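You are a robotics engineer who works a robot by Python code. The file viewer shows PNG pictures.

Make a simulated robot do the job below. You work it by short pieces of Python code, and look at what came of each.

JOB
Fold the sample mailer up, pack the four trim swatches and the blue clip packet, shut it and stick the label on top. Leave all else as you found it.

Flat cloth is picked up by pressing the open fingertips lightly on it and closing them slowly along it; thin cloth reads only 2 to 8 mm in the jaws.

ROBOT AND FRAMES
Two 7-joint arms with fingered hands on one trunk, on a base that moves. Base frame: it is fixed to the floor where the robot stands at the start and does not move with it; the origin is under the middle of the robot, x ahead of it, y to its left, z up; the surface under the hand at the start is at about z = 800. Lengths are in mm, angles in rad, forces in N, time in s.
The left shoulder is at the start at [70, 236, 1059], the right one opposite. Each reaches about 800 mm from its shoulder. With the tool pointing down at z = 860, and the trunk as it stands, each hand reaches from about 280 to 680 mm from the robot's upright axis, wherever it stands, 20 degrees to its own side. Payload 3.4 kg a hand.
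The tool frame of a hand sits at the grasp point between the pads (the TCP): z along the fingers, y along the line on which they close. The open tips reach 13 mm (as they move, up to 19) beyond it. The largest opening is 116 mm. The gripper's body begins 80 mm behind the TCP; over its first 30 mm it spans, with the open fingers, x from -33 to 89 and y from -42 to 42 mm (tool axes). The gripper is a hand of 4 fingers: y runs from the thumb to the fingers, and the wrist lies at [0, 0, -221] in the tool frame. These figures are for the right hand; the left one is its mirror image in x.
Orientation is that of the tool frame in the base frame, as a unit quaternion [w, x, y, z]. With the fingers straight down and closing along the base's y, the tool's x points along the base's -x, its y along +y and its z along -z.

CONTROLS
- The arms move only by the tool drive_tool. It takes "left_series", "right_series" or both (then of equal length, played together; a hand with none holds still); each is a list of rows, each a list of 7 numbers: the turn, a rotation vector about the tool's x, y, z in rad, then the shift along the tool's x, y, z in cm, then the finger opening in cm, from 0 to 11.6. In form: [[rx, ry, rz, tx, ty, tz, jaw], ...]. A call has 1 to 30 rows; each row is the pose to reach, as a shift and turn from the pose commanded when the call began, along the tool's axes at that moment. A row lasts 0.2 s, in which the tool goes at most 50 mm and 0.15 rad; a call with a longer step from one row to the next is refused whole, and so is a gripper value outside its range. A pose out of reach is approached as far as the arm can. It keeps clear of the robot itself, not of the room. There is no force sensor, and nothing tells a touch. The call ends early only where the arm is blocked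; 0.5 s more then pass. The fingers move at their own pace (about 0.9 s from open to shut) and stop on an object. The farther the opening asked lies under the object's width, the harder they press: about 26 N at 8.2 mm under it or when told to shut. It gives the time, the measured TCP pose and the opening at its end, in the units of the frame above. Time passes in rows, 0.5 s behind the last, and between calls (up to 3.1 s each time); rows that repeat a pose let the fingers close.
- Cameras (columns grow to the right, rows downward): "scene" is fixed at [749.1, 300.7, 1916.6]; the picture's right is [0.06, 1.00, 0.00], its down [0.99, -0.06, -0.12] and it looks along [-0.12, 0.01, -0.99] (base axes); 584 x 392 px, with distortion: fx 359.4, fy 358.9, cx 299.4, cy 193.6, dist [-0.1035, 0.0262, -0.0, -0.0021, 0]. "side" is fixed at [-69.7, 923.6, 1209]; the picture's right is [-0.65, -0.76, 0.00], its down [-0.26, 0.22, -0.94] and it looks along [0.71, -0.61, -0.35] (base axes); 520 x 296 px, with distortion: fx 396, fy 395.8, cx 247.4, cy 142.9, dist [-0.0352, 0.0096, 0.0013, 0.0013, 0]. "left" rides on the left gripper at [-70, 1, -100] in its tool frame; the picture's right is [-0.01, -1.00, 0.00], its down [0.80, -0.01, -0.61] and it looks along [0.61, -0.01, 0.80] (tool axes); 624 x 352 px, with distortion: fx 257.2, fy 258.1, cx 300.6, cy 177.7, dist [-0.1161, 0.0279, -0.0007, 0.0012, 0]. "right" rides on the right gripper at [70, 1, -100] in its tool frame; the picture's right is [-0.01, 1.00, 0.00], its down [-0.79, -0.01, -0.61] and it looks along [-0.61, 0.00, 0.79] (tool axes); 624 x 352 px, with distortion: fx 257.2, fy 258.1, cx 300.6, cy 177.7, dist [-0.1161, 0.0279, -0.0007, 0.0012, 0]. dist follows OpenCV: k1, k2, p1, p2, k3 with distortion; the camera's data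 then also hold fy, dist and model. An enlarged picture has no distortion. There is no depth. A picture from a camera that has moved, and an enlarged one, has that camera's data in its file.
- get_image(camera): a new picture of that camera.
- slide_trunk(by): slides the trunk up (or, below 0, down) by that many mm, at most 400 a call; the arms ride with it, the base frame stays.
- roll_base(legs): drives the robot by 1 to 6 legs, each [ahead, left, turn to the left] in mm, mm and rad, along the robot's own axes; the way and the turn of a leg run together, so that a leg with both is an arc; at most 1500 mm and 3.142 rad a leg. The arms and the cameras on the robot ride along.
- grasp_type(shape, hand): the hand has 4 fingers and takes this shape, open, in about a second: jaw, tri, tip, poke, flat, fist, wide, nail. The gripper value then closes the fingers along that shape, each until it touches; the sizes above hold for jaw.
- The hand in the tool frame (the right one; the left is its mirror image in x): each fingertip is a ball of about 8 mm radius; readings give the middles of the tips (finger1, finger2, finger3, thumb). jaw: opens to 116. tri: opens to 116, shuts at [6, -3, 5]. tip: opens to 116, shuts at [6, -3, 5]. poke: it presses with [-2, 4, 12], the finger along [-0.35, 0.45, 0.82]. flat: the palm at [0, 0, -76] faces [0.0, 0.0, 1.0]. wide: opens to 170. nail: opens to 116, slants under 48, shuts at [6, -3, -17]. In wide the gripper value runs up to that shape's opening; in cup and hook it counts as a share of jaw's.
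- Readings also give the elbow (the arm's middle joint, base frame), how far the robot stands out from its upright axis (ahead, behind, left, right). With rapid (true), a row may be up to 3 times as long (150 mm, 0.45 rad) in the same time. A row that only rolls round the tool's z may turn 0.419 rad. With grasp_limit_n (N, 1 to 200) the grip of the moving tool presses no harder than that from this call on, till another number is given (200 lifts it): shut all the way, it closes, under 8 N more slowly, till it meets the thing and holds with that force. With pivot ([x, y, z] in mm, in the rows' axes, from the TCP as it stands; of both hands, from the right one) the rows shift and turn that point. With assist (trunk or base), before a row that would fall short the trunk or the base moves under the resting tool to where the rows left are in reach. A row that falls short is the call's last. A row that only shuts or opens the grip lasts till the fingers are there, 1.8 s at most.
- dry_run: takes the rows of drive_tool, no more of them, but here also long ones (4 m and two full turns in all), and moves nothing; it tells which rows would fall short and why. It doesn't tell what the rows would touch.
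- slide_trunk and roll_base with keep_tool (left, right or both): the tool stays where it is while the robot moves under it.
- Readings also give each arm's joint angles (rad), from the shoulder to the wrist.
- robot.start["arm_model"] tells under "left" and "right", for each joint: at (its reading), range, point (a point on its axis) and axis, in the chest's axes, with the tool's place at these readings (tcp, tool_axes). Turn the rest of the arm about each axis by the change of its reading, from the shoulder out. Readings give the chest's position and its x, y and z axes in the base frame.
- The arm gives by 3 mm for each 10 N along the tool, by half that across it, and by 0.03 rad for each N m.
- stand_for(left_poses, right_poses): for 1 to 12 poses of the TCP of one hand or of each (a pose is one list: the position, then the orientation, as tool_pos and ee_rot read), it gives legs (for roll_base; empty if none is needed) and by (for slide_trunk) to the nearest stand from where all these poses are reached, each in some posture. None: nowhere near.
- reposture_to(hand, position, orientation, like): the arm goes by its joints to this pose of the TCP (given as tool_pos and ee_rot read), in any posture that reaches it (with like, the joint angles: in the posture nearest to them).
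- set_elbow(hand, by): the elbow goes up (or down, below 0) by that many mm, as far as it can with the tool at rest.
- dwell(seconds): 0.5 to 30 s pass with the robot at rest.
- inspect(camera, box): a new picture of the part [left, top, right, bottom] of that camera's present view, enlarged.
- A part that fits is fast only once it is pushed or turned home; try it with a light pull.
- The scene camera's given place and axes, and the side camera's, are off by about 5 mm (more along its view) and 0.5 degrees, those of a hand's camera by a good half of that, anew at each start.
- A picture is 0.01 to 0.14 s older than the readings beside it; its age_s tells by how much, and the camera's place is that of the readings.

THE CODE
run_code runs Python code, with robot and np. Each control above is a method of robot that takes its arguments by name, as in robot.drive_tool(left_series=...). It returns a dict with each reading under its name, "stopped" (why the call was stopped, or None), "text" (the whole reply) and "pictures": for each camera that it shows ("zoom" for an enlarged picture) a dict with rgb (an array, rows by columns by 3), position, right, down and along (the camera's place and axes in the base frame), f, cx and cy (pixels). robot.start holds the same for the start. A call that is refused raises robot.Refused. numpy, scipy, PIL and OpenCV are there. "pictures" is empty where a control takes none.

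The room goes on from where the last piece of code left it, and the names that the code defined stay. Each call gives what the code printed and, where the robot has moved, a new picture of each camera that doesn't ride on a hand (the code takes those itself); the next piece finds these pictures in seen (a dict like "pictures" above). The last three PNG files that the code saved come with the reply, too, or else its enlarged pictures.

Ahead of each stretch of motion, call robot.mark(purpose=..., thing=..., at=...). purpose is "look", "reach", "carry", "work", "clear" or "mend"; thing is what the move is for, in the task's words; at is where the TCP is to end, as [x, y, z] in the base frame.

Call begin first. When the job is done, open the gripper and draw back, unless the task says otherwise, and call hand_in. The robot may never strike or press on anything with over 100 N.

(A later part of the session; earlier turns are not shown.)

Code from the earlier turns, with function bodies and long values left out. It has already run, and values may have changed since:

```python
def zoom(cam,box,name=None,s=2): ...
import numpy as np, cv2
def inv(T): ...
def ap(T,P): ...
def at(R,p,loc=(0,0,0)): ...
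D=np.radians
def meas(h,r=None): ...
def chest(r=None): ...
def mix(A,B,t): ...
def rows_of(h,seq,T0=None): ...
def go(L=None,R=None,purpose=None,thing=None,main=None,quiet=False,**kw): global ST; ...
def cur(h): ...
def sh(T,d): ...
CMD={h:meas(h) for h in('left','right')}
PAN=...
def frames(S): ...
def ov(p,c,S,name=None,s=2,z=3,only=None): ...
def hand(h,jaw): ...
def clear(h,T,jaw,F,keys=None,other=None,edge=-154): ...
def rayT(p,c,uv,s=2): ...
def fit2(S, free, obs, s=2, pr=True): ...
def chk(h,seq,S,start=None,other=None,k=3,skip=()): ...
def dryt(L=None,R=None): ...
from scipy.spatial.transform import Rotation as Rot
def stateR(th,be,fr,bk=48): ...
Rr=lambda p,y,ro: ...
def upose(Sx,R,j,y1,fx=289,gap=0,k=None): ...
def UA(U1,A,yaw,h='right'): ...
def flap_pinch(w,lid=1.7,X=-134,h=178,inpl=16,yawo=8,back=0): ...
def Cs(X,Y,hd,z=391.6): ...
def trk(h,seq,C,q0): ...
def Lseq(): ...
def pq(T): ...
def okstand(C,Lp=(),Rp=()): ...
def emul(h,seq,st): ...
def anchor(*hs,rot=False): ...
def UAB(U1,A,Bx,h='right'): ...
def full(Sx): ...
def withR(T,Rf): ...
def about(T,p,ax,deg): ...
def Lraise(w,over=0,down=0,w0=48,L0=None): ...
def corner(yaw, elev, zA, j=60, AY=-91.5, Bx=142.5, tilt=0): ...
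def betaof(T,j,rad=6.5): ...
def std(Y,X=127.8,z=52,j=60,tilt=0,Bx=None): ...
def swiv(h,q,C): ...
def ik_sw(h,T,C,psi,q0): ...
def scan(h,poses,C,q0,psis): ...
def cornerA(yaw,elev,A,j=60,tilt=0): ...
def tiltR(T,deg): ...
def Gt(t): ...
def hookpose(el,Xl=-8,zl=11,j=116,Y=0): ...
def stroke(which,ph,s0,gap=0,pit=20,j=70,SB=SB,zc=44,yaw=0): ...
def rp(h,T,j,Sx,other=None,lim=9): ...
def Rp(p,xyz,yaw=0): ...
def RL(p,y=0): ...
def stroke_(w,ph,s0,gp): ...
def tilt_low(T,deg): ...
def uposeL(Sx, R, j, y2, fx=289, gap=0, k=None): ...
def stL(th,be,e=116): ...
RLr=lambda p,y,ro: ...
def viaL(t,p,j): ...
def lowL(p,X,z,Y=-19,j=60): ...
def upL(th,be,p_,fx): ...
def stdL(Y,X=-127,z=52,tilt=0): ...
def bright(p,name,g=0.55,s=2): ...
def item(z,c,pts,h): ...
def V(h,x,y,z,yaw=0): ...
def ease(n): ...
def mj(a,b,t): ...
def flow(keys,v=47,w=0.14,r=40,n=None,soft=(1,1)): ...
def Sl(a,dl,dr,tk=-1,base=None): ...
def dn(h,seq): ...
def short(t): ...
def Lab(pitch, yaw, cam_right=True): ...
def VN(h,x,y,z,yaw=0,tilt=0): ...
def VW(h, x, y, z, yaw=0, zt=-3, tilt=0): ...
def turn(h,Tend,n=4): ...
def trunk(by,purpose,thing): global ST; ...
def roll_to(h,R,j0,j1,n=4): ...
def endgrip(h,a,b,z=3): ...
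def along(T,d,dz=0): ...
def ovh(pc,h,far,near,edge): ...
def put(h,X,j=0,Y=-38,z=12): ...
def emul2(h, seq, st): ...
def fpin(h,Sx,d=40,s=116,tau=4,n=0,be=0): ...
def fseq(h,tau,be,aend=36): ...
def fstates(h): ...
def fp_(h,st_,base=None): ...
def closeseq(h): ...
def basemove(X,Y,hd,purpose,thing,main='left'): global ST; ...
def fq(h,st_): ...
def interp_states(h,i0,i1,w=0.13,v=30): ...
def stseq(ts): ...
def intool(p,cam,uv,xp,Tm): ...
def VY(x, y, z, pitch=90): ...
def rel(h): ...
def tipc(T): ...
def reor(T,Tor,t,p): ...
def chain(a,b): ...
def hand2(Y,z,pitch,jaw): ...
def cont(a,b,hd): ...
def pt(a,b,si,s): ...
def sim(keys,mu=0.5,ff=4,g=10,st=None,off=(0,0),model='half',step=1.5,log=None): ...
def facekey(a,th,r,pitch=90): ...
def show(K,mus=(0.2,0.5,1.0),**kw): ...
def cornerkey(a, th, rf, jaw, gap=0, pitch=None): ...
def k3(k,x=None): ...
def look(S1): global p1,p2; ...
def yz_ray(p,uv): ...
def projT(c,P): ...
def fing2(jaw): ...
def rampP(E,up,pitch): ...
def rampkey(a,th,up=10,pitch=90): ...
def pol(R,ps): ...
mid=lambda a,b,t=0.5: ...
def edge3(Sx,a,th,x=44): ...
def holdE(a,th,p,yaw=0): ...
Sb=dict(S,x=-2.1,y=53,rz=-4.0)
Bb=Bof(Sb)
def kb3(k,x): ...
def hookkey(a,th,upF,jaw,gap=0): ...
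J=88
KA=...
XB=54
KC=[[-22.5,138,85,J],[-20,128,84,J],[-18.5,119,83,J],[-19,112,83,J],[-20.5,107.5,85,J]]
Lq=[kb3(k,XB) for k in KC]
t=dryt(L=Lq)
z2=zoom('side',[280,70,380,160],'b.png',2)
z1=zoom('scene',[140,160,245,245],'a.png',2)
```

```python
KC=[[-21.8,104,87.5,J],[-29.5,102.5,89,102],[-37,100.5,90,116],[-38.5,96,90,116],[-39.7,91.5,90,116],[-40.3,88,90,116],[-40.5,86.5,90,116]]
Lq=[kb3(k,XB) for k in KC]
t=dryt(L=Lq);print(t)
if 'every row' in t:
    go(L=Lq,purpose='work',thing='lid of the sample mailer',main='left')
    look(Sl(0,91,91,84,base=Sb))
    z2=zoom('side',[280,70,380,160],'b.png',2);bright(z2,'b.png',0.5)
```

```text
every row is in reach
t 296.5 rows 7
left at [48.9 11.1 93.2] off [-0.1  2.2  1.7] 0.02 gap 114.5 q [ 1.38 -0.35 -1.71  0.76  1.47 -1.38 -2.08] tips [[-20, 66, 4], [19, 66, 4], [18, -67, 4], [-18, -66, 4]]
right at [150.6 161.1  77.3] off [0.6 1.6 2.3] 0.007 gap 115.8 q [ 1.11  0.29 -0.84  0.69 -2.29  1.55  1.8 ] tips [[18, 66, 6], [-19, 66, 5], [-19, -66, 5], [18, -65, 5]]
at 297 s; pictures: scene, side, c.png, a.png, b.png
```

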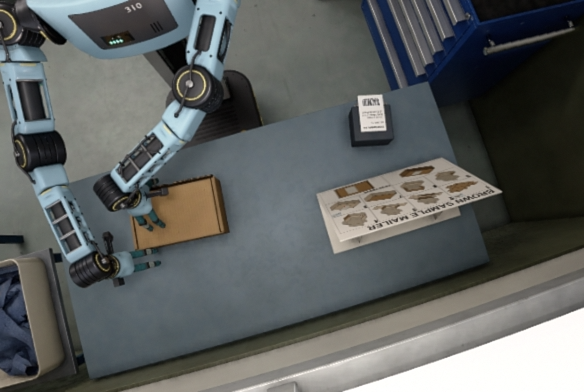

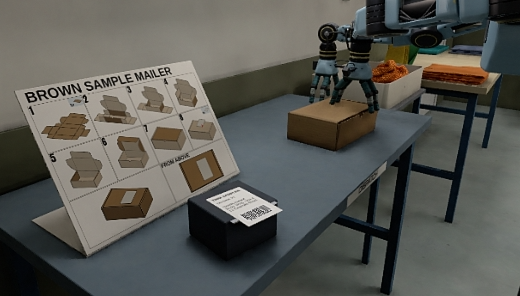

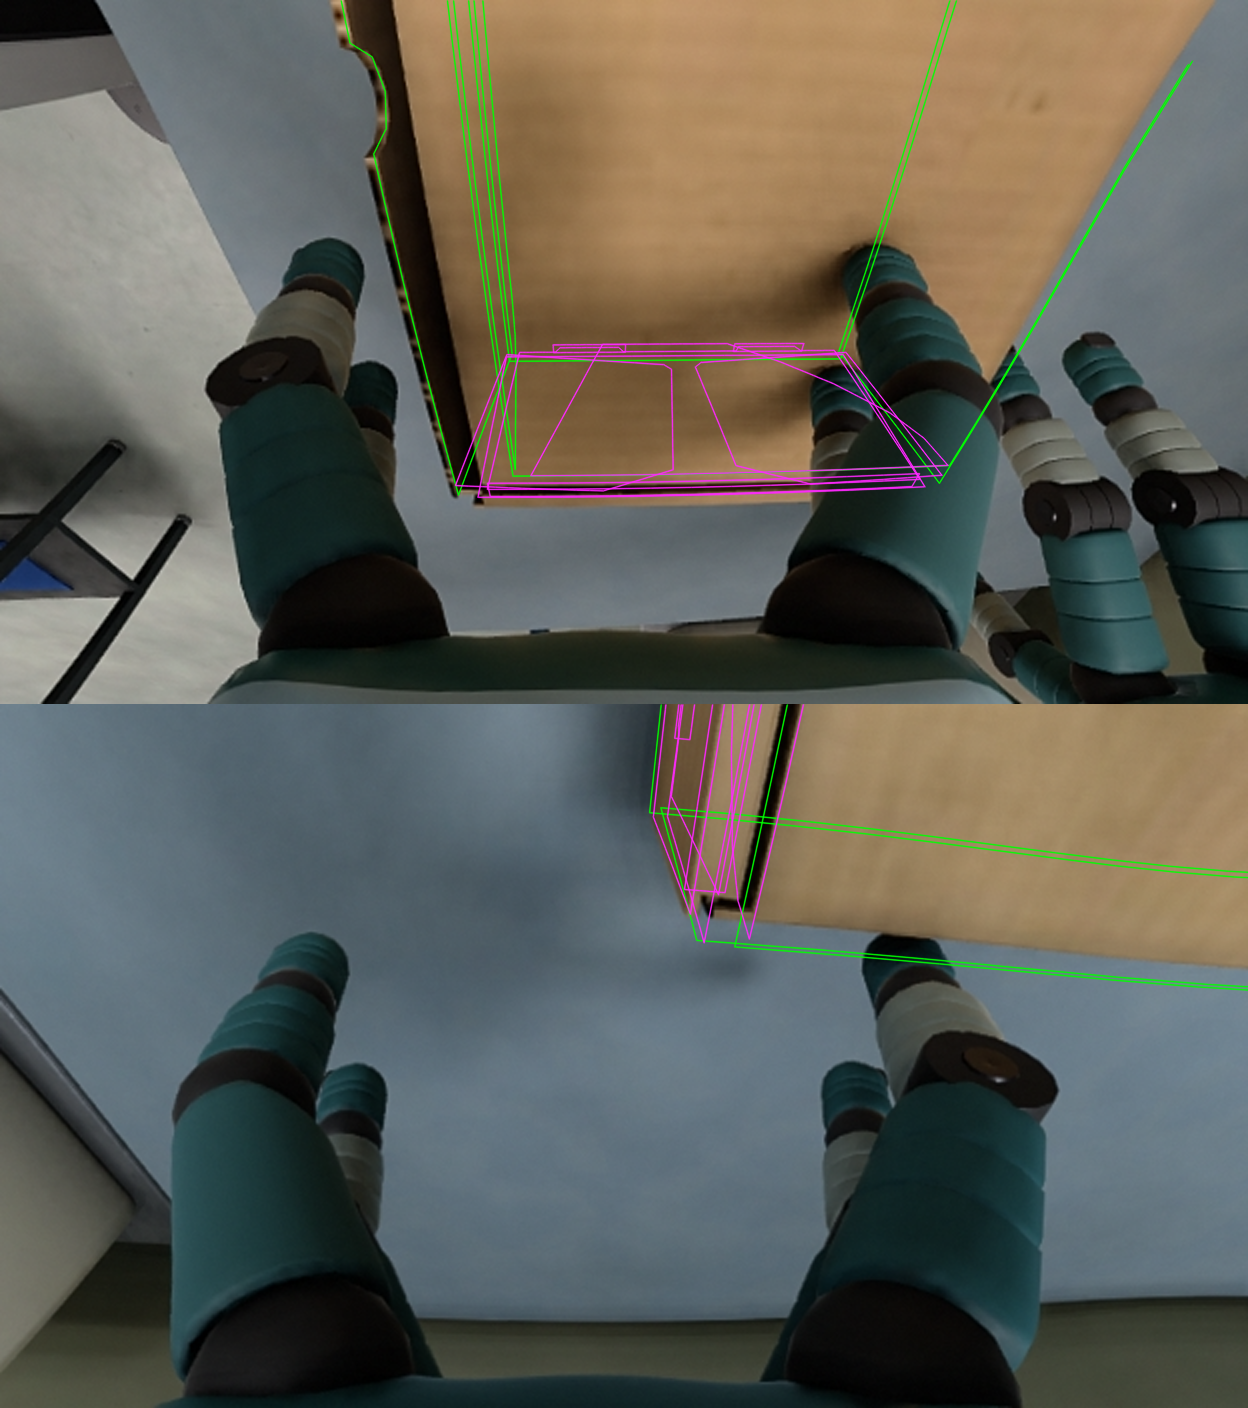

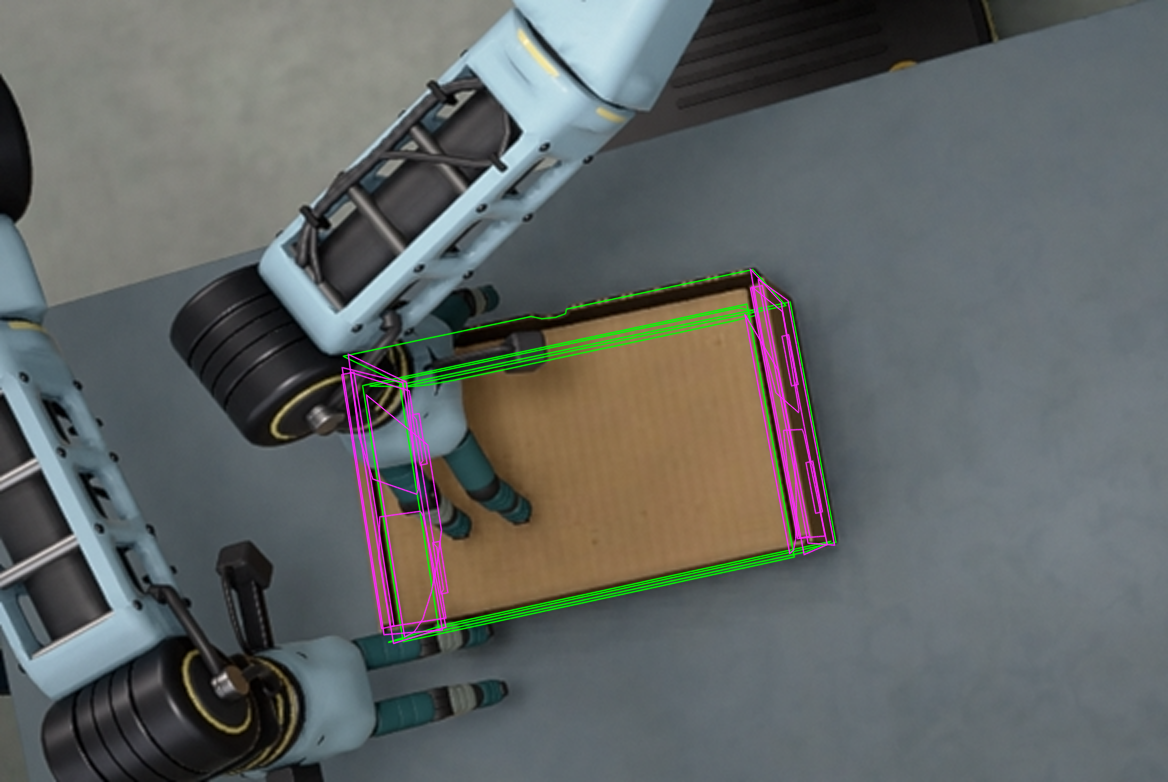

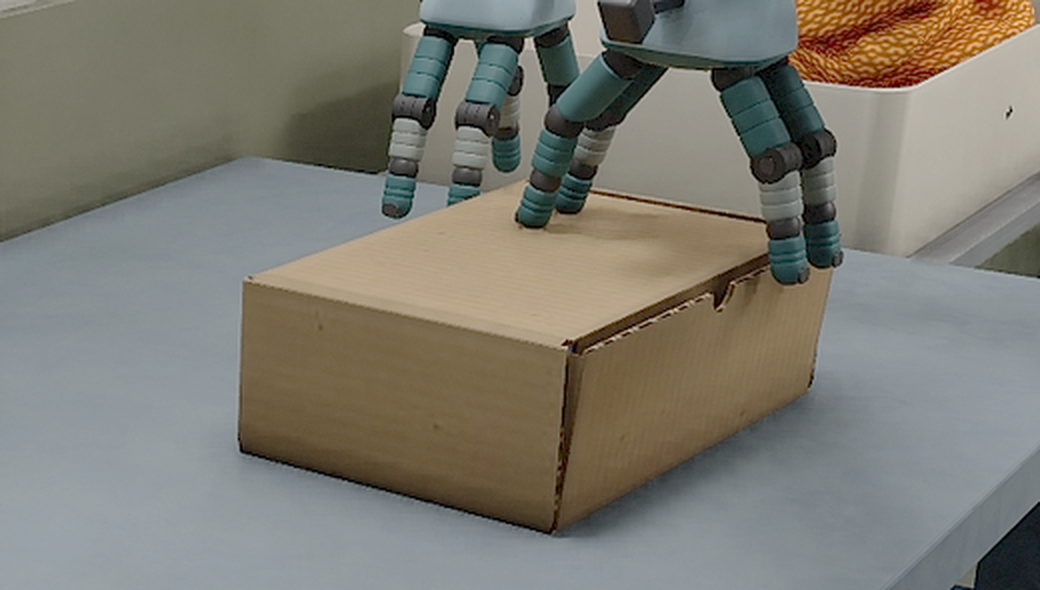

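```python
zl1=zoom('scene',[330,85,427,152],'a.png',2);bright(zl1,'a.png',0.8)
zl2=zoom('side',[185,180,290,262],'b.png',2);bright(zl2,'b.png',0.7)
zc=zoom('side',[150,105,240,200],'c.png',2);bright(zc,'c.png',0.7)
```

```text
at 297 s; pictures: a.png, b.png, c.png
```

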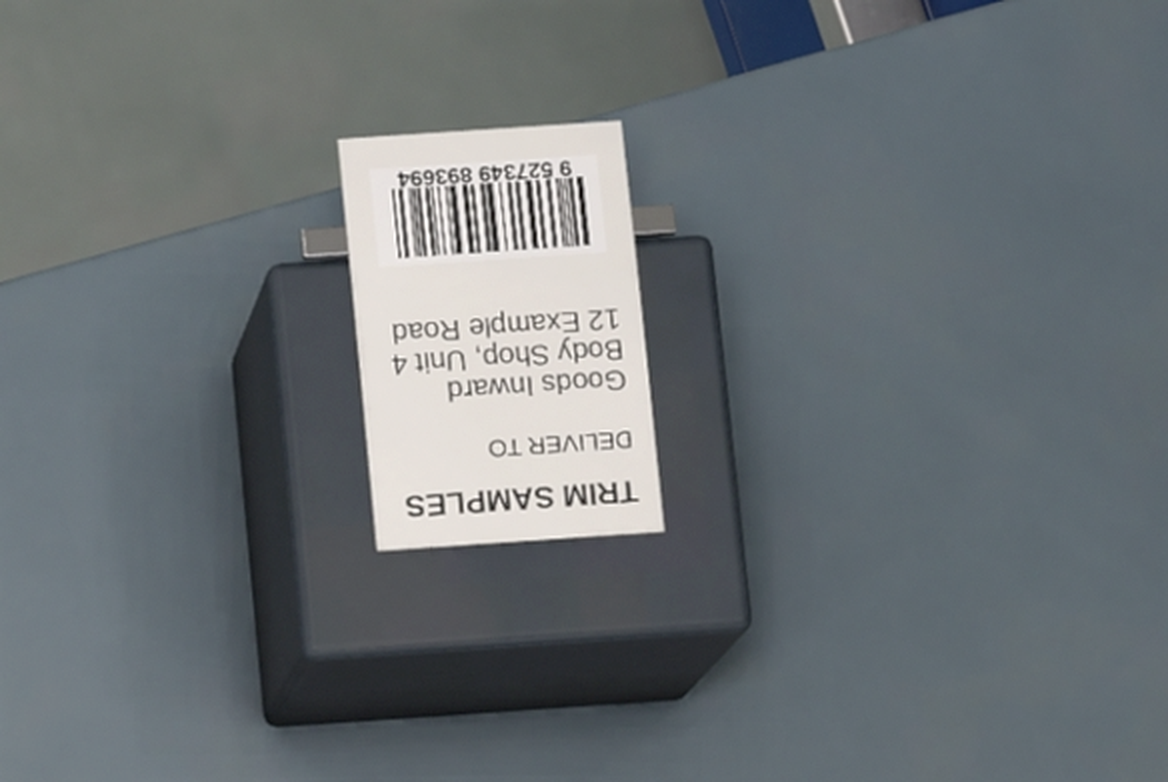

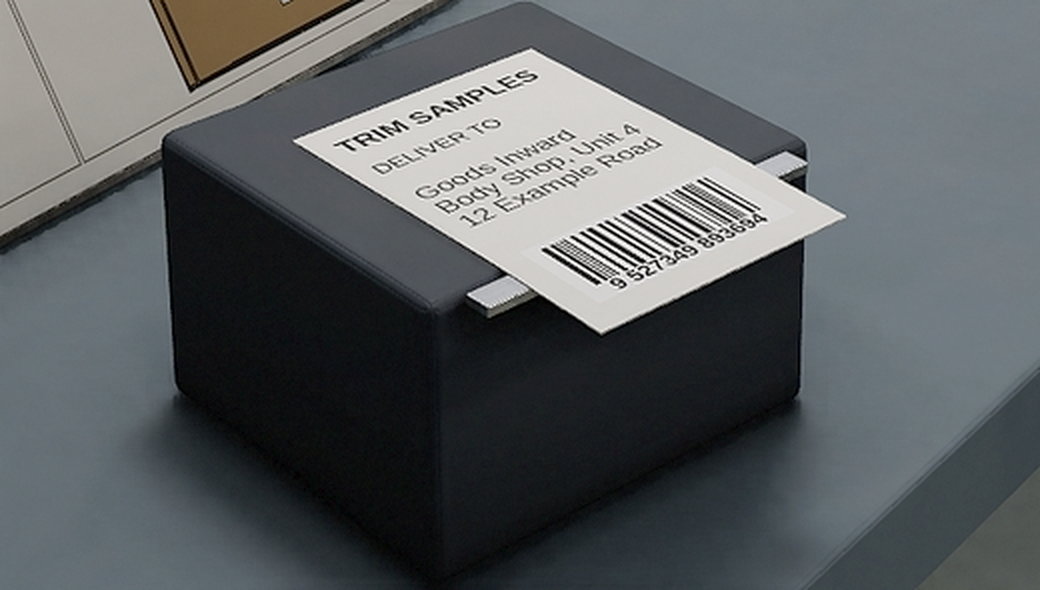

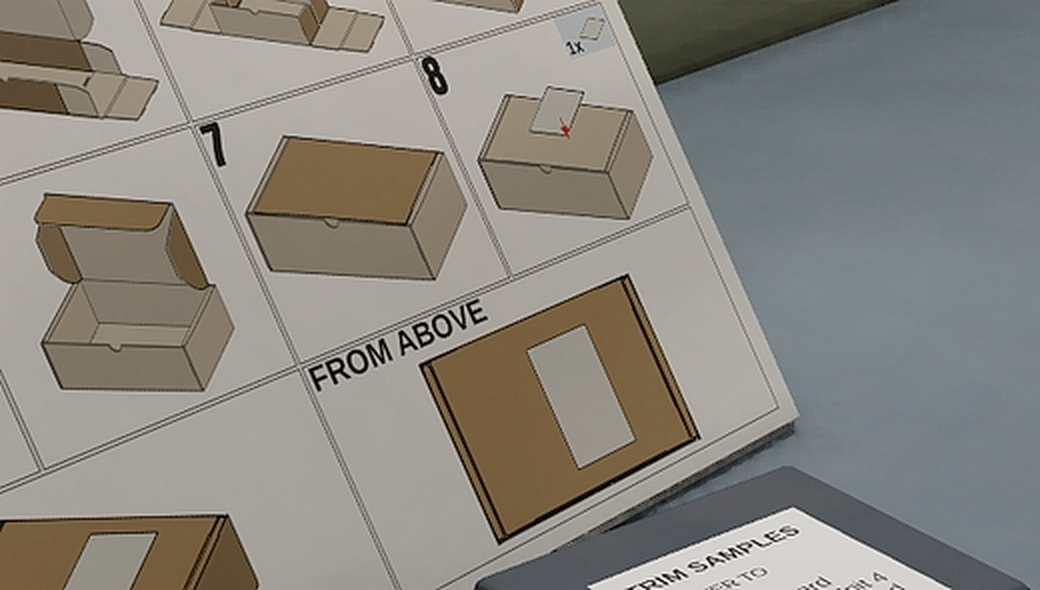

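```python
import cv2
Hm=cv2.getPerspectiveTransform(np.float32([(420,364),(629,275),(699,438),(499,543)]),np.float32([(-131.5,83),(131.5,83),(131.5,-83),(-131.5,-83)]))
print('card',cv2.perspectiveTransform(np.float32([[(528,351),(585,324),(635,439),(580,469)]]),Hm).round(1))
def tri2(a,b):
    A=np.zeros((3,3));v=np.zeros(3)
    for o,d in (a,b):
        M=np.eye(3)-np.outer(d,d)/(d@d);A+=M;v+=M@o
    p=np.linalg.solve(A,v);return p,np.linalg.norm(np.cross(p-a[0],a[1]))/np.linalg.norm(a[1])
LC=[]
for us,ud in [((338,139),(846,216)),((621,120),(602,333)),((665,531),(293,137)),((377,551),(532,48)),((302,229),(807,162)),((673,206),(490,308))]:
    p,e=tri2(rayT(zl1,'scene',us),rayT(zl2,'side',ud));LC.append(p);print(np.round(p,1),round(e,1))
LC=np.array(LC);ne=(LC[0]+LC[1])/2;fe=(LC[2]+LC[3])/2;la=(fe-ne);print('len',np.linalg.norm(la),'yaw',np.degrees(np.arctan2(-la[0],la[1])),'slope',np.degrees(np.arcsin(la[2]/np.linalg.norm(la))));la[2]=0;la/=np.linalg.norm(la)
print('overhang',((LC[4]+LC[5])/2-ne)@la)
def VL(p,pitch,yaw): return at(Rot.from_euler('z',yaw,degrees=True).as_matrix()@VY(0,0,0,pitch)[:3,:3],p,[0,0,5])
LY=float(np.degrees(np.arctan2(-la[0],la[1])));PP=ne+la*12;print(np.round(PP,1))
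for mids in ([(VL([20,-10,150],85,-4),80),(VL([-330,-90,150],55,-8),40),(VL([-600,-170,110],15,LY),24)],):
    sq=mids+[(VL(PP-45*la,0,LY),24),(VL(PP,0,LY),24),(VL(PP-30*la+[0,0,30],0,LY),0)]
    print(dryt(L=sq))
    sq2=sq+[(VL([-500,-90,150],10,-10),0),(VL([-320,-20,160],20,-8),0),(VL([15,5,150],25,-4),0),(VL([15,5,122],20,-4),0),(VL([15,5,104],36,-4),0)]
    print(dryt(L=sq2))
```

```text
card [[[-17.3  56.3]
  [ 57.1  57.8]
  [ 57.4 -56.4]
  [-16.7 -58.1]]]
[-620.4 -141.5   75.1] 0.1
[-694.8 -125.5   75. ] 0.0
[-670.6  -13.9   76.7] 0.0
[-596.1  -30.1   75.9] 0.0
[-603.8 -120.2   75.1] 0.2
[-700.8  -99.1   74.6] 0.2
len 114.13091079791991 yaw -12.262220763570914 slope 0.6139033777211548
overhang 24.434860500876574
[-655.1 -121.8   75.1]
left hand would fall short: row 2, 3, 4, 5, 6 (row 2: joint 4 at its end (1 is at the shoulder); short by 80.0 mm and 0.122 rad; another posture of the arm reaches the last pose; with assist the robot looks for a place from which the rows are in reach)
left hand would fall short: row 2, 3, 4, 5, 6, 7, 8, 9 (row 2: joint 4 at its end (1 is at the shoulder); short by 80.0 mm and 0.122 rad; another posture of the arm reaches the last pose; with assist the robot looks for a place from which the rows are in reach)
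at 297 s; pictures: scene, side
```

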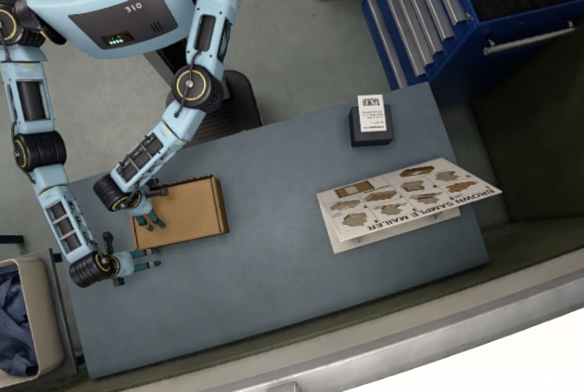

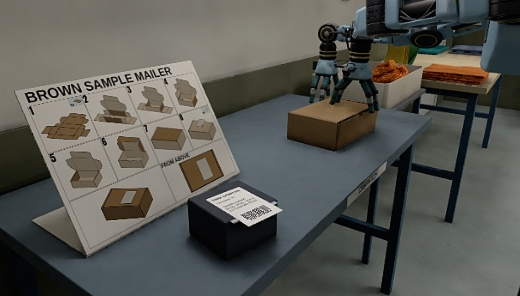

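```python
mids=[(VL([20,5,150],88,-4),80),(VL([-330,-35,150],70,-8),40),(VL([-570,-135,140],38,LY),24)]
sq=mids+[(VL(PP-45*la,0,LY),24),(VL(PP,0,LY),24),(VL(PP-30*la+[0,0,30],0,LY),0)]
print(dryt(L=sq))
print(robot.dry_run(left_series=rows_of('left',sq))['text'][:800])
sq2=sq+[(VL([-540,-110,130],8,-10),0),(VL([-330,-15,130],12,-8),0),(VL([-150,0,150],20,-6),0),(VL([15,5,150],25,-4),0),(VL([15,5,122],20,-4),0),(VL([15,5,104],36,-4),0)]
print(dryt(L=sq2))
```

```text
every row is in reach
every row is in reach
left fingertips at the last pose, as now bent (base frame): [[312.0, 563.0, 841.0], [313.0, 525.0, 841.0], [311.0, 524.0, 974.0], [310.0, 561.0, 973.0]]
left hand would fall short: row 10 (row 10: the arm would meet the robot's body; short by 73.0 mm and 0.035 rad; another posture of the arm reaches the last pose; with assist the robot looks for a place from which the rows are in reach)
at 297 s; pictures: scene, side
```

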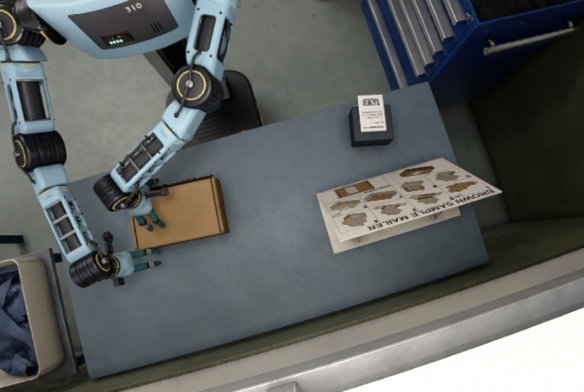

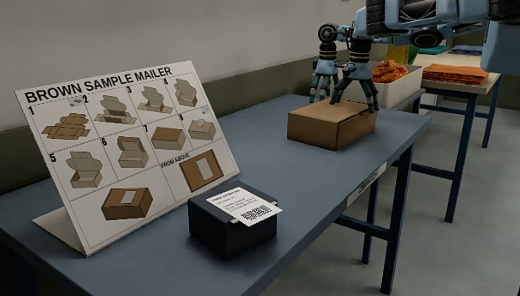

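```python
def lay(io,pitch,Bx=None,cx=20,far=57,R_=102,zt=85.6,dz=0):
    Bx=Bb if Bx is None else Bx
    return Bx@VY(cx,far-R_*np.cos(D(io)),zt+R_*np.sin(D(io))+dz,pitch)
for p in (30,36,40,45,50):
    sq2=sq+[(VL([-540,-110,130],10,-10),0),(VL([-330,-5,140],18,-8),0),(VL([-150,25,175],p-5,-6),0),(lay(p,p,dz=20),0),(lay(p,p),0),(lay(10,max(p,38)),0),(sh(lay(10,max(p,38)),[0,-25,2]),5)]
    print(p,dryt(L=sq2)[:170])
```

```text
30 left hand would fall short: row 10 (row 10: the arm would meet the robot's body; short by 73.0 mm and 0.035 rad; another posture of the arm reaches the last pose; with as
36 left hand would fall short: row 10 (row 10: the arm would meet the robot's body; short by 63.0 mm and 0.035 rad; another posture of the arm reaches the last pose; with as
40 left hand would fall short: row 10 (row 10: the arm would meet the robot's body; short by 73.0 mm and 0.035 rad; another posture of the arm reaches the last pose; with as
45 left hand would fall short: row 10 (row 10: the arm would meet the robot's body; short by 71.0 mm and 0.035 rad; another posture of the arm reaches the last pose; with as
50 every row is in reach
at 297 s; pictures: scene, side
```

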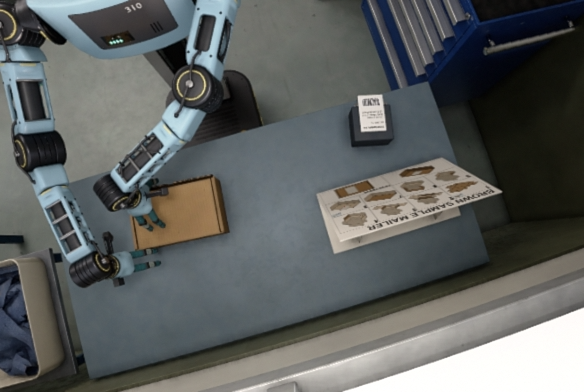

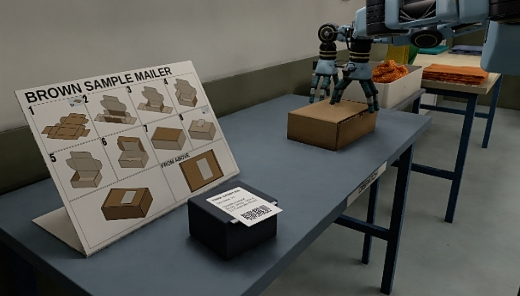

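```python
print(np.round(chest(),1))
def layseq(p): return [(VL([-150,0,170],p-5,-6),0),(lay(p,p,dz=25),0),(lay(p,p),0),(lay(10,37),0),(sh(lay(10,37),[0,-28,2]),5),(Bb@VY(20,-50,135,65),40),(Bb@VY(20,0,110,90),70),(Bb@VY(20,0,88,90),70)]
for X0,Y0 in [(-92,-459.5),(-30,-459.5),(20,-459.5),(70,-459.5),(120,-459.5),(-92,-520),(-30,-500),(20,-490)]:
    M=chest()@inv(Cs(X0,Y0,0,426))
    pre=sq+[(VL([-540,-110,130],10,-10),0),(VL([-330,-15,135],15,-8),0)]
    s2=pre+[(M@T,j) for T,j in layseq(24)]
    print(X0,Y0,dryt(L=s2)[:150])
```

```text
[[   0.    -1.     0.   -92.4]
 [   1.     0.     0.  -458.7]
 [  -0.     0.     1.   424.3]
 [   0.     0.     0.     1. ]]
-92 -459.5 left hand would fall short: row 10 (row 10: the arm would meet the robot's body; short by 73.0 mm and 0.035 rad; another posture of the arm reaches th
-30 -459.5 left hand would fall short: row 10 (row 10: the arm would meet the robot's body; short by 21.0 mm and 0.017 rad; another posture of the arm reaches th
20 -459.5 every row is in reach
70 -459.5 every row is in reach
120 -459.5 every row is in reach
-92 -520 left hand would fall short: row 10, 15, 16 (row 10: the arm would meet the robot's body; short by 73.0 mm and 0.035 rad; no clear posture reaches the 
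-30 -500 left hand would fall short: row 10 (row 10: the arm would meet the robot's body; short by 20.0 mm and 0.017 rad; another posture of the arm reaches th
20 -490 every row is in reach
at 297 s; pictures: scene, side
```

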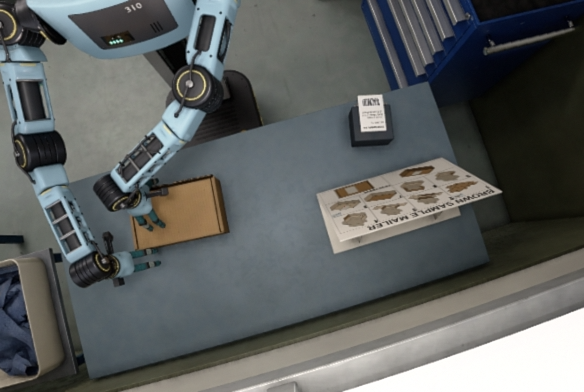

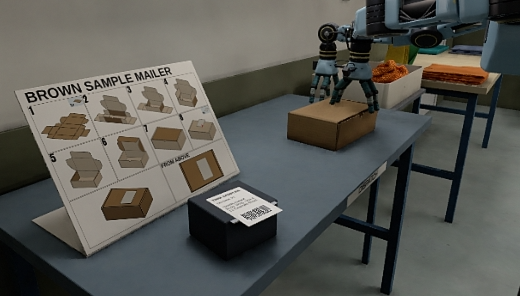

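```python
lb=np.array([la[1],-la[0],0]);TL=np.eye(4);TL[:3,0]=lb;TL[:3,1]=la;TL[:3,3]=[ne[0],ne[1],0]
def boxd(P,lo,hi): return np.linalg.norm(np.maximum(np.maximum(lo-P,P-hi),0),axis=1)
def lclear(seq,start):
    best={'label':1e9,'disp':1e9,'table':1e9};p=start
    for s_ in seq:
        for t_ in (0.33,0.66,1):
            T=mix(p[0],s_[0],t_);Pm=np.array(hand('left',p[1]+(s_[1]-p[1])*t_)[0]);Pw=Pm[:,:3]@T[:3,:3].T+T[:3,3];Pl=(Pw-TL[:3,3])@TL[:3,:3]
            best['label']=min(best['label'],(boxd(Pl,[-38,0,75],[38,114,76])-Pm[:,3]).min())
            best['disp']=min(best['disp'],(boxd(Pl,[-62,24,0],[62,145,75])-Pm[:,3]).min())
            best['table']=min(best['table'],(boxd(Pw,[-1000,-155,-30],[410,400,0])-Pm[:,3]).min())
        p=s_
    return {k:round(float(v),1) for k,v in best.items()}
PG=VL(PP-42*la,0,LY)
Lq=[(sh(CMD['left'],[0,0,7]),116)]+flow([(sh(CMD['left'],[0,0,7]),116),(sh(CMD['left'],[-10,0,62]),110),(VL([-330,-38,155],70,-8),50),(VL([-590,-178,130],32,LY),26),(VL(PP-62*la+[0,0,6],3,LY),24),(PG,24)],r=[0,35,120,60,15,0],soft=(0,1))
print(len(Lq),lclear(Lq,cur('left')))
Rq=flow([cur('right'),(V('right',152,170,76),116),(V('right',160,168,135),90),(V('right',170,120,160),70)],r=[0,8,25,0])
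chk('right',Rq[1:],Sl(0,91,91,84,base=Sb),start=Rq[1])
t=dryt(L=Lq,R=Rq);print(t)
if 'every row' in t and len(Lq)<=30:
    go(L=Lq,R=Rq,purpose='reach',thing='label',main='left')
    z1=zoom('scene',[95,150,245,262],'a.png',2);bright(z1,'a.png',0.7)
    z2=zoom('side',[280,70,380,160],'b.png',2);bright(z2,'b.png',0.5)
    pl=robot.get_image(camera='left')['pictures']['left'];bright(pl,'c.png',0.8)
```

```text
21 {'label': 27.6, 'disp': 46.0, 'table': 42.0}
Traceback (most recent call last):
  File "code258", line 17, in <module>
    chk('right',Rq[1:],Sl(0,91,91,84,base=Sb),start=Rq[1])
    ~~~^^^^^^^^^^^^^^^^^^^^^^^^^^^^^^^^^^^^^^^^^^^^^^^^^^^
  File "code82", line 13, in chk
    d,nm=clear(h,mix(p[0],s_[0],t),p[1]+(s_[1]-p[1])*t,F,other=other)
         ~~~~~^^^^^^^^^^^^^^^^^^^^^^^^^^^^^^^^^^^^^^^^^^^^^^^^^^^^^^^
KeyError: np.float64(-655.0540722605282)
at 297 s; pictures: none, as the robot has not moved
```

```python
import dis
PINCH=PP.copy()
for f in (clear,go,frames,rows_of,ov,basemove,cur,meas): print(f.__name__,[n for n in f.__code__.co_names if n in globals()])
dis.dis(clear)
```

```text
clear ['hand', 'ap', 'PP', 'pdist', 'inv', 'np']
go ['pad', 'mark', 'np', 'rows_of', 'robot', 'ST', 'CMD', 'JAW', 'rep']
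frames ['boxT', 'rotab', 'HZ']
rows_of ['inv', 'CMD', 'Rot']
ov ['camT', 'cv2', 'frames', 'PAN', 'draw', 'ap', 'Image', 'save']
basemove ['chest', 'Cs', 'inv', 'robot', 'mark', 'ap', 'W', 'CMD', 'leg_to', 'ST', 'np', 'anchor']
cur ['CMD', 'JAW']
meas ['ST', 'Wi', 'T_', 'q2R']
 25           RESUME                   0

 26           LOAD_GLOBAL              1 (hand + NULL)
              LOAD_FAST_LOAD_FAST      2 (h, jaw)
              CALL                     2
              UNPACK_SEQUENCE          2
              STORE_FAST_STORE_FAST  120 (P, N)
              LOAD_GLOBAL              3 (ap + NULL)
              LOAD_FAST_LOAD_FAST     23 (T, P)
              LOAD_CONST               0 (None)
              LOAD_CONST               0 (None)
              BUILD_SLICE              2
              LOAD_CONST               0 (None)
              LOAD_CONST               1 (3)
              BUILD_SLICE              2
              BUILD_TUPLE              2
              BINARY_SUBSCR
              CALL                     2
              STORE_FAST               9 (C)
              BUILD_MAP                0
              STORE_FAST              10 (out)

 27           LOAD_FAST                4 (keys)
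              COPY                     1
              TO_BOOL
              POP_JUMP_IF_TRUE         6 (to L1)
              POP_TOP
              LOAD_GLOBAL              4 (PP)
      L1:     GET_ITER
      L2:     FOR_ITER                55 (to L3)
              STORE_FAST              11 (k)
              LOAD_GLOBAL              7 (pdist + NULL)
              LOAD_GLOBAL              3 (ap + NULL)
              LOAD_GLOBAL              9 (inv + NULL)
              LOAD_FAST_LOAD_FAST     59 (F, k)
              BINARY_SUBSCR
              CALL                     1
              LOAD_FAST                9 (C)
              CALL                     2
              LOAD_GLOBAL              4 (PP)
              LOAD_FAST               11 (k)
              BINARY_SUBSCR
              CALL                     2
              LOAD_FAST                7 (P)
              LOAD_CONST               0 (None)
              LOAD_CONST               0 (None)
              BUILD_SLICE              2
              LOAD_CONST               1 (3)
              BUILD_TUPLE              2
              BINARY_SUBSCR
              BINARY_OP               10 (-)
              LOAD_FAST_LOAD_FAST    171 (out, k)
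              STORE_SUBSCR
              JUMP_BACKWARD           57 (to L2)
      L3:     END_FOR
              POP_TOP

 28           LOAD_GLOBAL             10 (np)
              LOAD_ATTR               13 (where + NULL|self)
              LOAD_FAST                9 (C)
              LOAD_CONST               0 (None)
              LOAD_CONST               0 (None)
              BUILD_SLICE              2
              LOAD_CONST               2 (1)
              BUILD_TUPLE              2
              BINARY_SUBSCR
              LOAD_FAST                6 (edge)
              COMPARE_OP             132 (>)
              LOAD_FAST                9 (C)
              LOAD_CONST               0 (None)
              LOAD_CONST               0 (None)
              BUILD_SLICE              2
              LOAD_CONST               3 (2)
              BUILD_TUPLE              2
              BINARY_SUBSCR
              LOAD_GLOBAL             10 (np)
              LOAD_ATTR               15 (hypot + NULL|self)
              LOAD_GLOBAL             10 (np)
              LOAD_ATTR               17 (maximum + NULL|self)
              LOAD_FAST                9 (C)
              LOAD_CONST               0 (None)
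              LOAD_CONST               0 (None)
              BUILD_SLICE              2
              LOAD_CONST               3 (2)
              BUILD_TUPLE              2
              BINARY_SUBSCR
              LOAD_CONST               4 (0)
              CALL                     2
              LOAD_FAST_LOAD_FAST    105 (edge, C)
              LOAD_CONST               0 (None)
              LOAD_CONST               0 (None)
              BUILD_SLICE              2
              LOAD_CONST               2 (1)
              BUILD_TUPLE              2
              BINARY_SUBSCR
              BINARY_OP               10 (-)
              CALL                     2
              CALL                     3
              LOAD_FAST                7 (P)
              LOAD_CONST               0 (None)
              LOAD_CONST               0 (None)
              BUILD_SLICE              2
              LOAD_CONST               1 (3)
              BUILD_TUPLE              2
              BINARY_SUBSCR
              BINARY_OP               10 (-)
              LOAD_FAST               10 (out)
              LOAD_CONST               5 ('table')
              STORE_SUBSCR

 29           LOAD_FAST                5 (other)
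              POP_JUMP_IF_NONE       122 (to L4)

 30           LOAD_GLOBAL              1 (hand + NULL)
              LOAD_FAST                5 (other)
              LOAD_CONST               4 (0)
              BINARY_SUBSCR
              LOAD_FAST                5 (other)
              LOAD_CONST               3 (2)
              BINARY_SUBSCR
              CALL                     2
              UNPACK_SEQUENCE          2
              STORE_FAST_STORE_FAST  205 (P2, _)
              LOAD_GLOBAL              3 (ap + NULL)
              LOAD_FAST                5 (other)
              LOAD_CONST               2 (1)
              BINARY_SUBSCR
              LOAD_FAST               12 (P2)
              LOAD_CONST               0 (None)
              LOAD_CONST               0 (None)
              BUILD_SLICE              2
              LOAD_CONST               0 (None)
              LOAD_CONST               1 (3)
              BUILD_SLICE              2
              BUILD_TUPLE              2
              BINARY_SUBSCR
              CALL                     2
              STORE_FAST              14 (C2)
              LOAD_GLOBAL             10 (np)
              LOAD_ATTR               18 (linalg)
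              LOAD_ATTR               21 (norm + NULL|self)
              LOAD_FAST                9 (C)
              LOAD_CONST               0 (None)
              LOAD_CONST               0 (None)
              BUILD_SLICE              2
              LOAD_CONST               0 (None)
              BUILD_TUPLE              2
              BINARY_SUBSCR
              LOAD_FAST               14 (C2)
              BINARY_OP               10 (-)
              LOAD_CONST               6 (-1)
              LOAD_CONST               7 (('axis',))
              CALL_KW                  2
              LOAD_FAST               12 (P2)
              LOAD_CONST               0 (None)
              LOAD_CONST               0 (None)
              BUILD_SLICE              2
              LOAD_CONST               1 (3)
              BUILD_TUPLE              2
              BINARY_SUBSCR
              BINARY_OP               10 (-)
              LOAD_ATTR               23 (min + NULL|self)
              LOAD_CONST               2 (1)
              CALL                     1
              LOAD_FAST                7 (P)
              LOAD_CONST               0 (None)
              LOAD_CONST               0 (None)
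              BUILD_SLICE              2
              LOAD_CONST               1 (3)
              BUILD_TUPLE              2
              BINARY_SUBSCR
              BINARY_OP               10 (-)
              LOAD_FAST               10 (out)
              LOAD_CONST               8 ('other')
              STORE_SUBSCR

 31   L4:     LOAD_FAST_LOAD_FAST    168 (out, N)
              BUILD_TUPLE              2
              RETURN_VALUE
at 297 s; pictures: none, as the robot has not moved
```

```python
PP={k:np.array(v,float) for k,v in PAN.items() if not k.startswith('slot')}
chk('left',[cur('left')],Sl(0,91,91,84,base=Sb))
chk('right',Rq[1:],Sl(0,91,91,84,base=Sb),start=Rq[1])
chk('left',Lq[2:],Sl(6,91,91,84,base=Sb),start=Lq[1])
t=dryt(L=Lq,R=Rq);print(t)
if 'every row' in t and len(Lq)<=30:
    go(L=Lq,R=Rq,purpose='reach',thing='label',main='left')
    z1=zoom('scene',[95,150,245,262],'a.png',2);bright(z1,'a.png',0.7)
    z2=zoom('side',[280,70,380,160],'b.png',2);bright(z2,'b.png',0.5)
    pl=robot.get_image(camera='left')['pictures']['left'];bright(pl,'c.png',0.8)
```

```text
left {'lid': (-7.1, 'c-0', 0), 'front': (6.0, 'c+0', 0)}
right {}
left {}
left hand would fall short: row 13 (row 13: joint 4 at its end (1 is at the shoulder); short by 34.0 mm and 0.07 rad; another posture of the arm reaches the last pose; with assist the robot looks for a place from which the rows are in reach)
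at 297 s; pictures: scene, side
```

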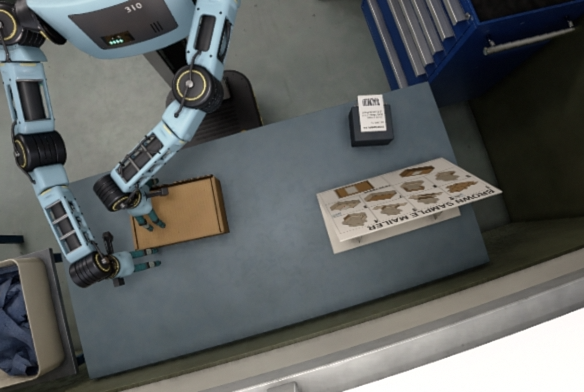

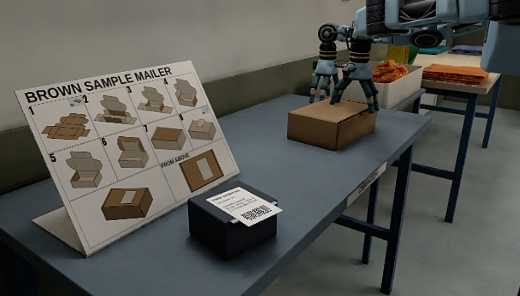

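```python
T7=sh(CMD['left'],[0,0,7])
for (pa,pb_) in [(([-400,-45,140],72),([-585,-172,125],40)),(([-430,-50,135],70),([-590,-172,122],42))]:
    Lq=[(T7,116)]+flow([(T7,116),(sh(CMD['left'],[-10,0,58]),110),(VL(*pa,-8),45),(VL(*pb_,LY),26),(VL(PINCH-62*la+[0,0,6],4,LY),24),(PG,24)],r=[0,35,110,55,15,0],soft=(0,1))
    t=dryt(L=Lq,R=Rq);print(len(Lq),lclear(Lq,cur('left')),t)
    if 'every row' in t: break
chk('left',Lq[2:],Sl(6,91,91,84,base=Sb),start=Lq[1])
if 'every row' in t and len(Lq)<=30:
    go(L=Lq,R=Rq,purpose='reach',thing='label',main='left')
    z1=zoom('scene',[95,150,245,262],'a.png',2);bright(z1,'a.png',0.7)
    z2=zoom('side',[280,70,380,160],'b.png',2);bright(z2,'b.png',0.5)
    pl=robot.get_image(camera='left')['pictures']['left'];bright(pl,'c.png',0.8)
```

```text
22 {'label': 27.6, 'disp': 46.0, 'table': 42.0} every row is in reach
left {}
t 302.9 rows 22
left at [-667.1 -165.6   74.8] off [-2.1  2.1 -0.3] 0.008 gap 22.7 q [ 0.44  1.4  -2.09  1.12  1.46  1.68 -2.85] tips [[-19, 21, 6], [19, 20, 5], [18, -20, 5], [-18, -21, 5]]
right at [171.  120.3 164. ] off [ 1.   0.3 -1. ] 0.007 gap 71.0 q [ 1.07  0.52 -0.77  1.18 -2.19  1.83  1.95] tips [[19, 43, 5], [-19, 43, 5], [-19, -43, 5], [17, -43, 5]]
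at 303 s; pictures: scene, side, a.png, b.png, c.png
```

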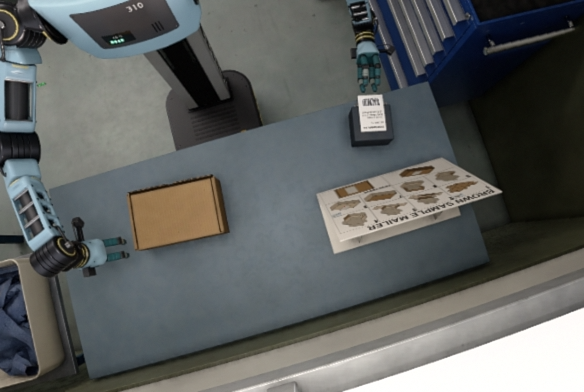

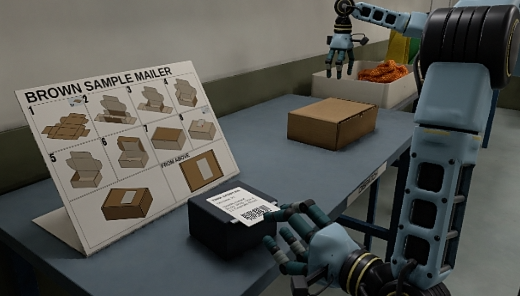

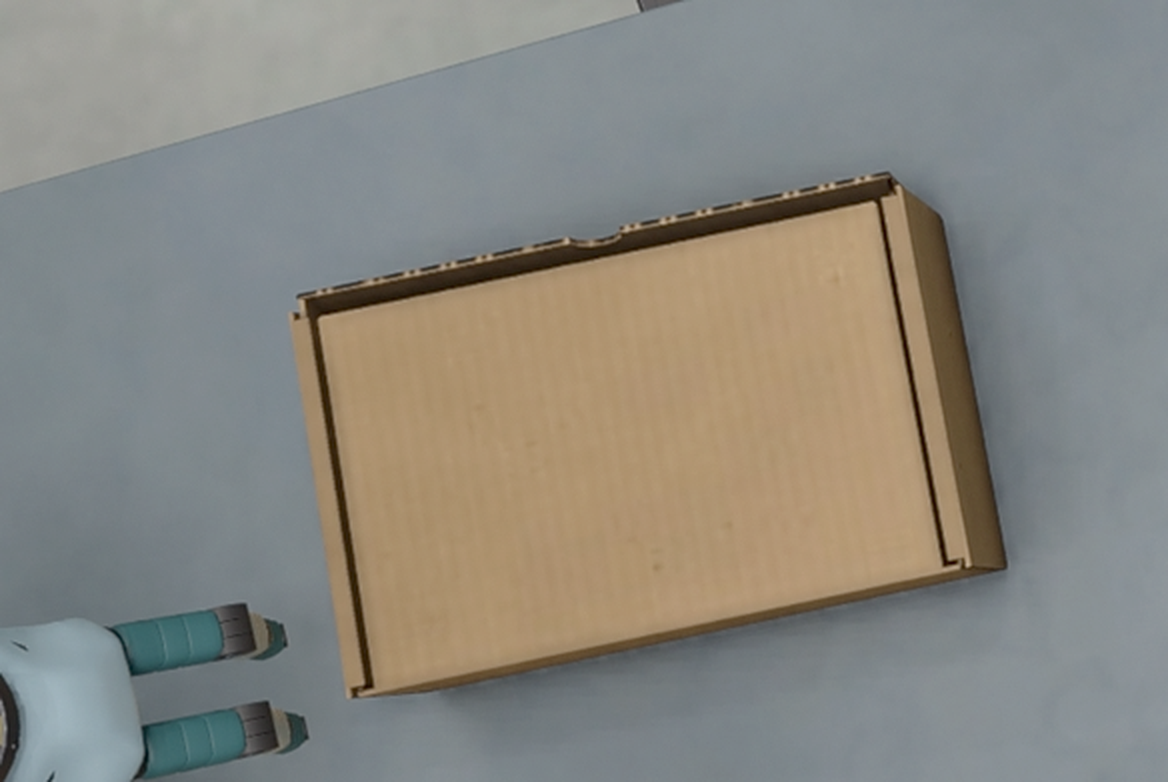

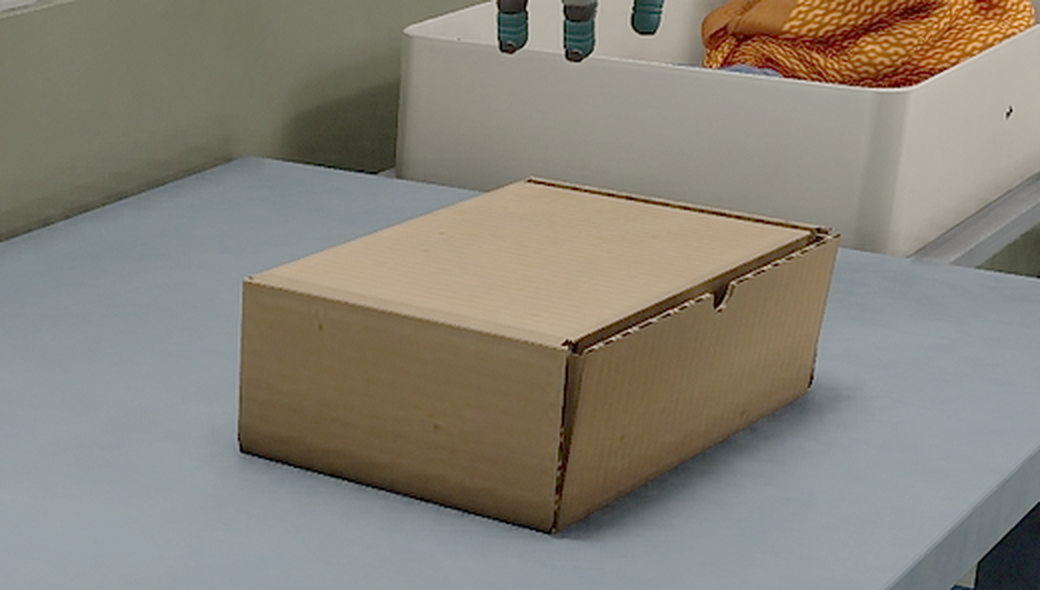

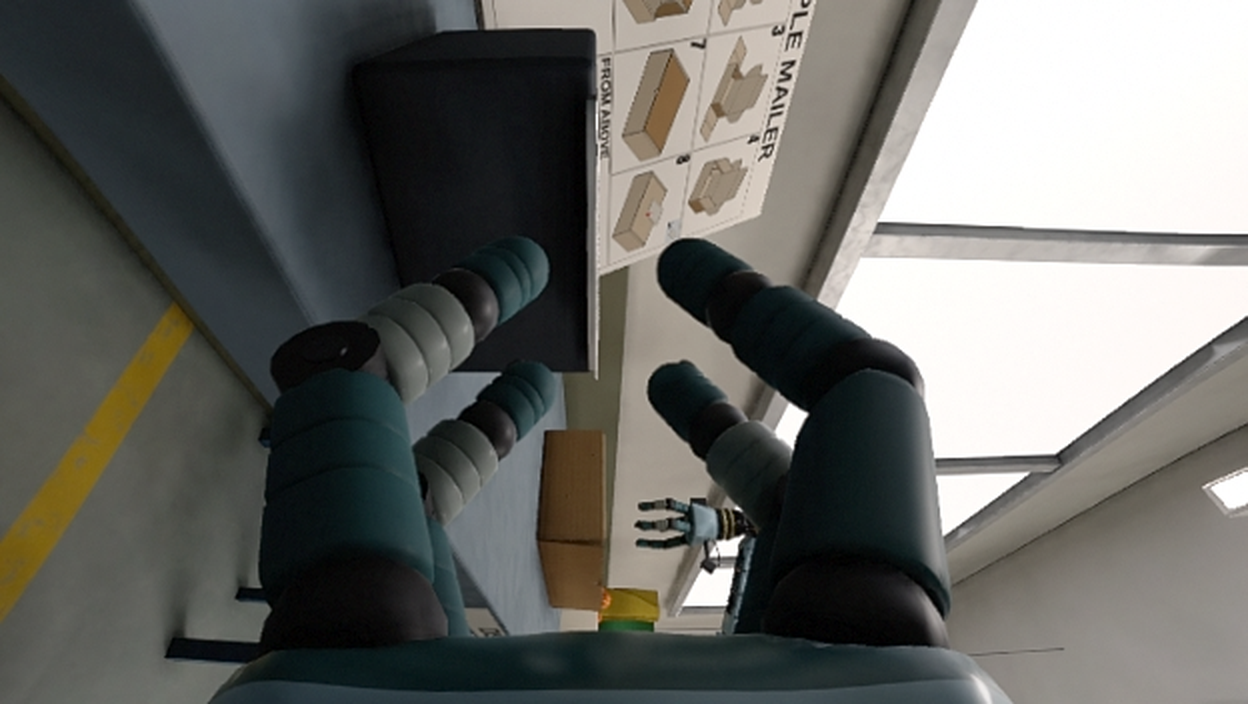

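```python
obs=[(z1,'scene','lid',120,323.5,0,(319,316)),(z1,'scene','lid',-120,323.5,0,(877,202)),(z1,'scene','base',-131.5,81.5,0,(1006,568)),(z1,'scene','front',-128,-165,0,(891,173)),(z1,'scene','front',128,-165,0,(298,294)),(z1,'scene','back',-128,164.5,0,(962,568)),(z1,'scene','back',128,164.5,0,(353,697)),
(z2,'side','base',-131.5,81.5,0,(241,452)),(z2,'side','base',-131.5,-81.5,0,(555,532)),(z2,'side','base',131.5,-81.5,0,(812,387)),(z2,'side','front',128,-165,0,(840,235)),(z2,'side','front',-128,-165,0,(584,353)),(z2,'side','lid',120,323.5,0,(811,234))]
S3=fit2(Sl(0,91,91,88,base=Sb),['x','y','rz','lid','back','front'],obs);print('alpha',180-S3['back']-S3['lid'])
F_=frames(S3);print('lid centre',np.round(ap(F_['lid'],[0,244,0]),1),'front',np.round(ap(F_['lid'],[0,323.5,0]),1),'hinge',np.round(ap(F_['lid'],[0,164.5,0]),1))
zh=zoom('left',[230,30,380,200],'c.png',2);bright(zh,'c.png',0.6)
sq=[(VL(PINCH,0,LY),24),(VL(PINCH-30*la+[0,0,30],0,LY),0),(VL([-540,-110,130],10,-10),0),(VL([-330,-15,135],15,-8),0)]
print(dryt(L=sq+layseq(24))[:200])
print(dryt(L=sq+layseq(24)[:1]+[(mix(layseq(24)[0][0],layseq(24)[1][0],t_),0) for t_ in (0.25,0.5,0.75)]+layseq(24)[1:])[:200])
```

```text
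{'x': -3.1, 'y': 51.9, 'rz': -4.4, 'lid': 90.6, 'back': 89.9, 'front': 86.0} err [0.4 1.2 0.7 1.2 0.7 1.  1.5 1.5 3.3 3.7 0.2 0.6 0.1]
alpha -0.5
lid centre [-2.9 54.  85.3] front [ -9.  -25.2  84.6] hinge [  3.2 133.3  86. ]
left hand would fall short: row 6 (row 6: the arm would meet the robot's body; short by 84.0 mm and 0.035 rad; another posture of the arm reaches the last pose; with assist the robot looks for a place
left hand would fall short: row 8 (row 8: the arm would meet the robot's body; short by 42.0 mm and 0.017 rad; another posture of the arm reaches the last pose; with assist the robot looks for a place
at 303 s; pictures: scene, side, c.png
```

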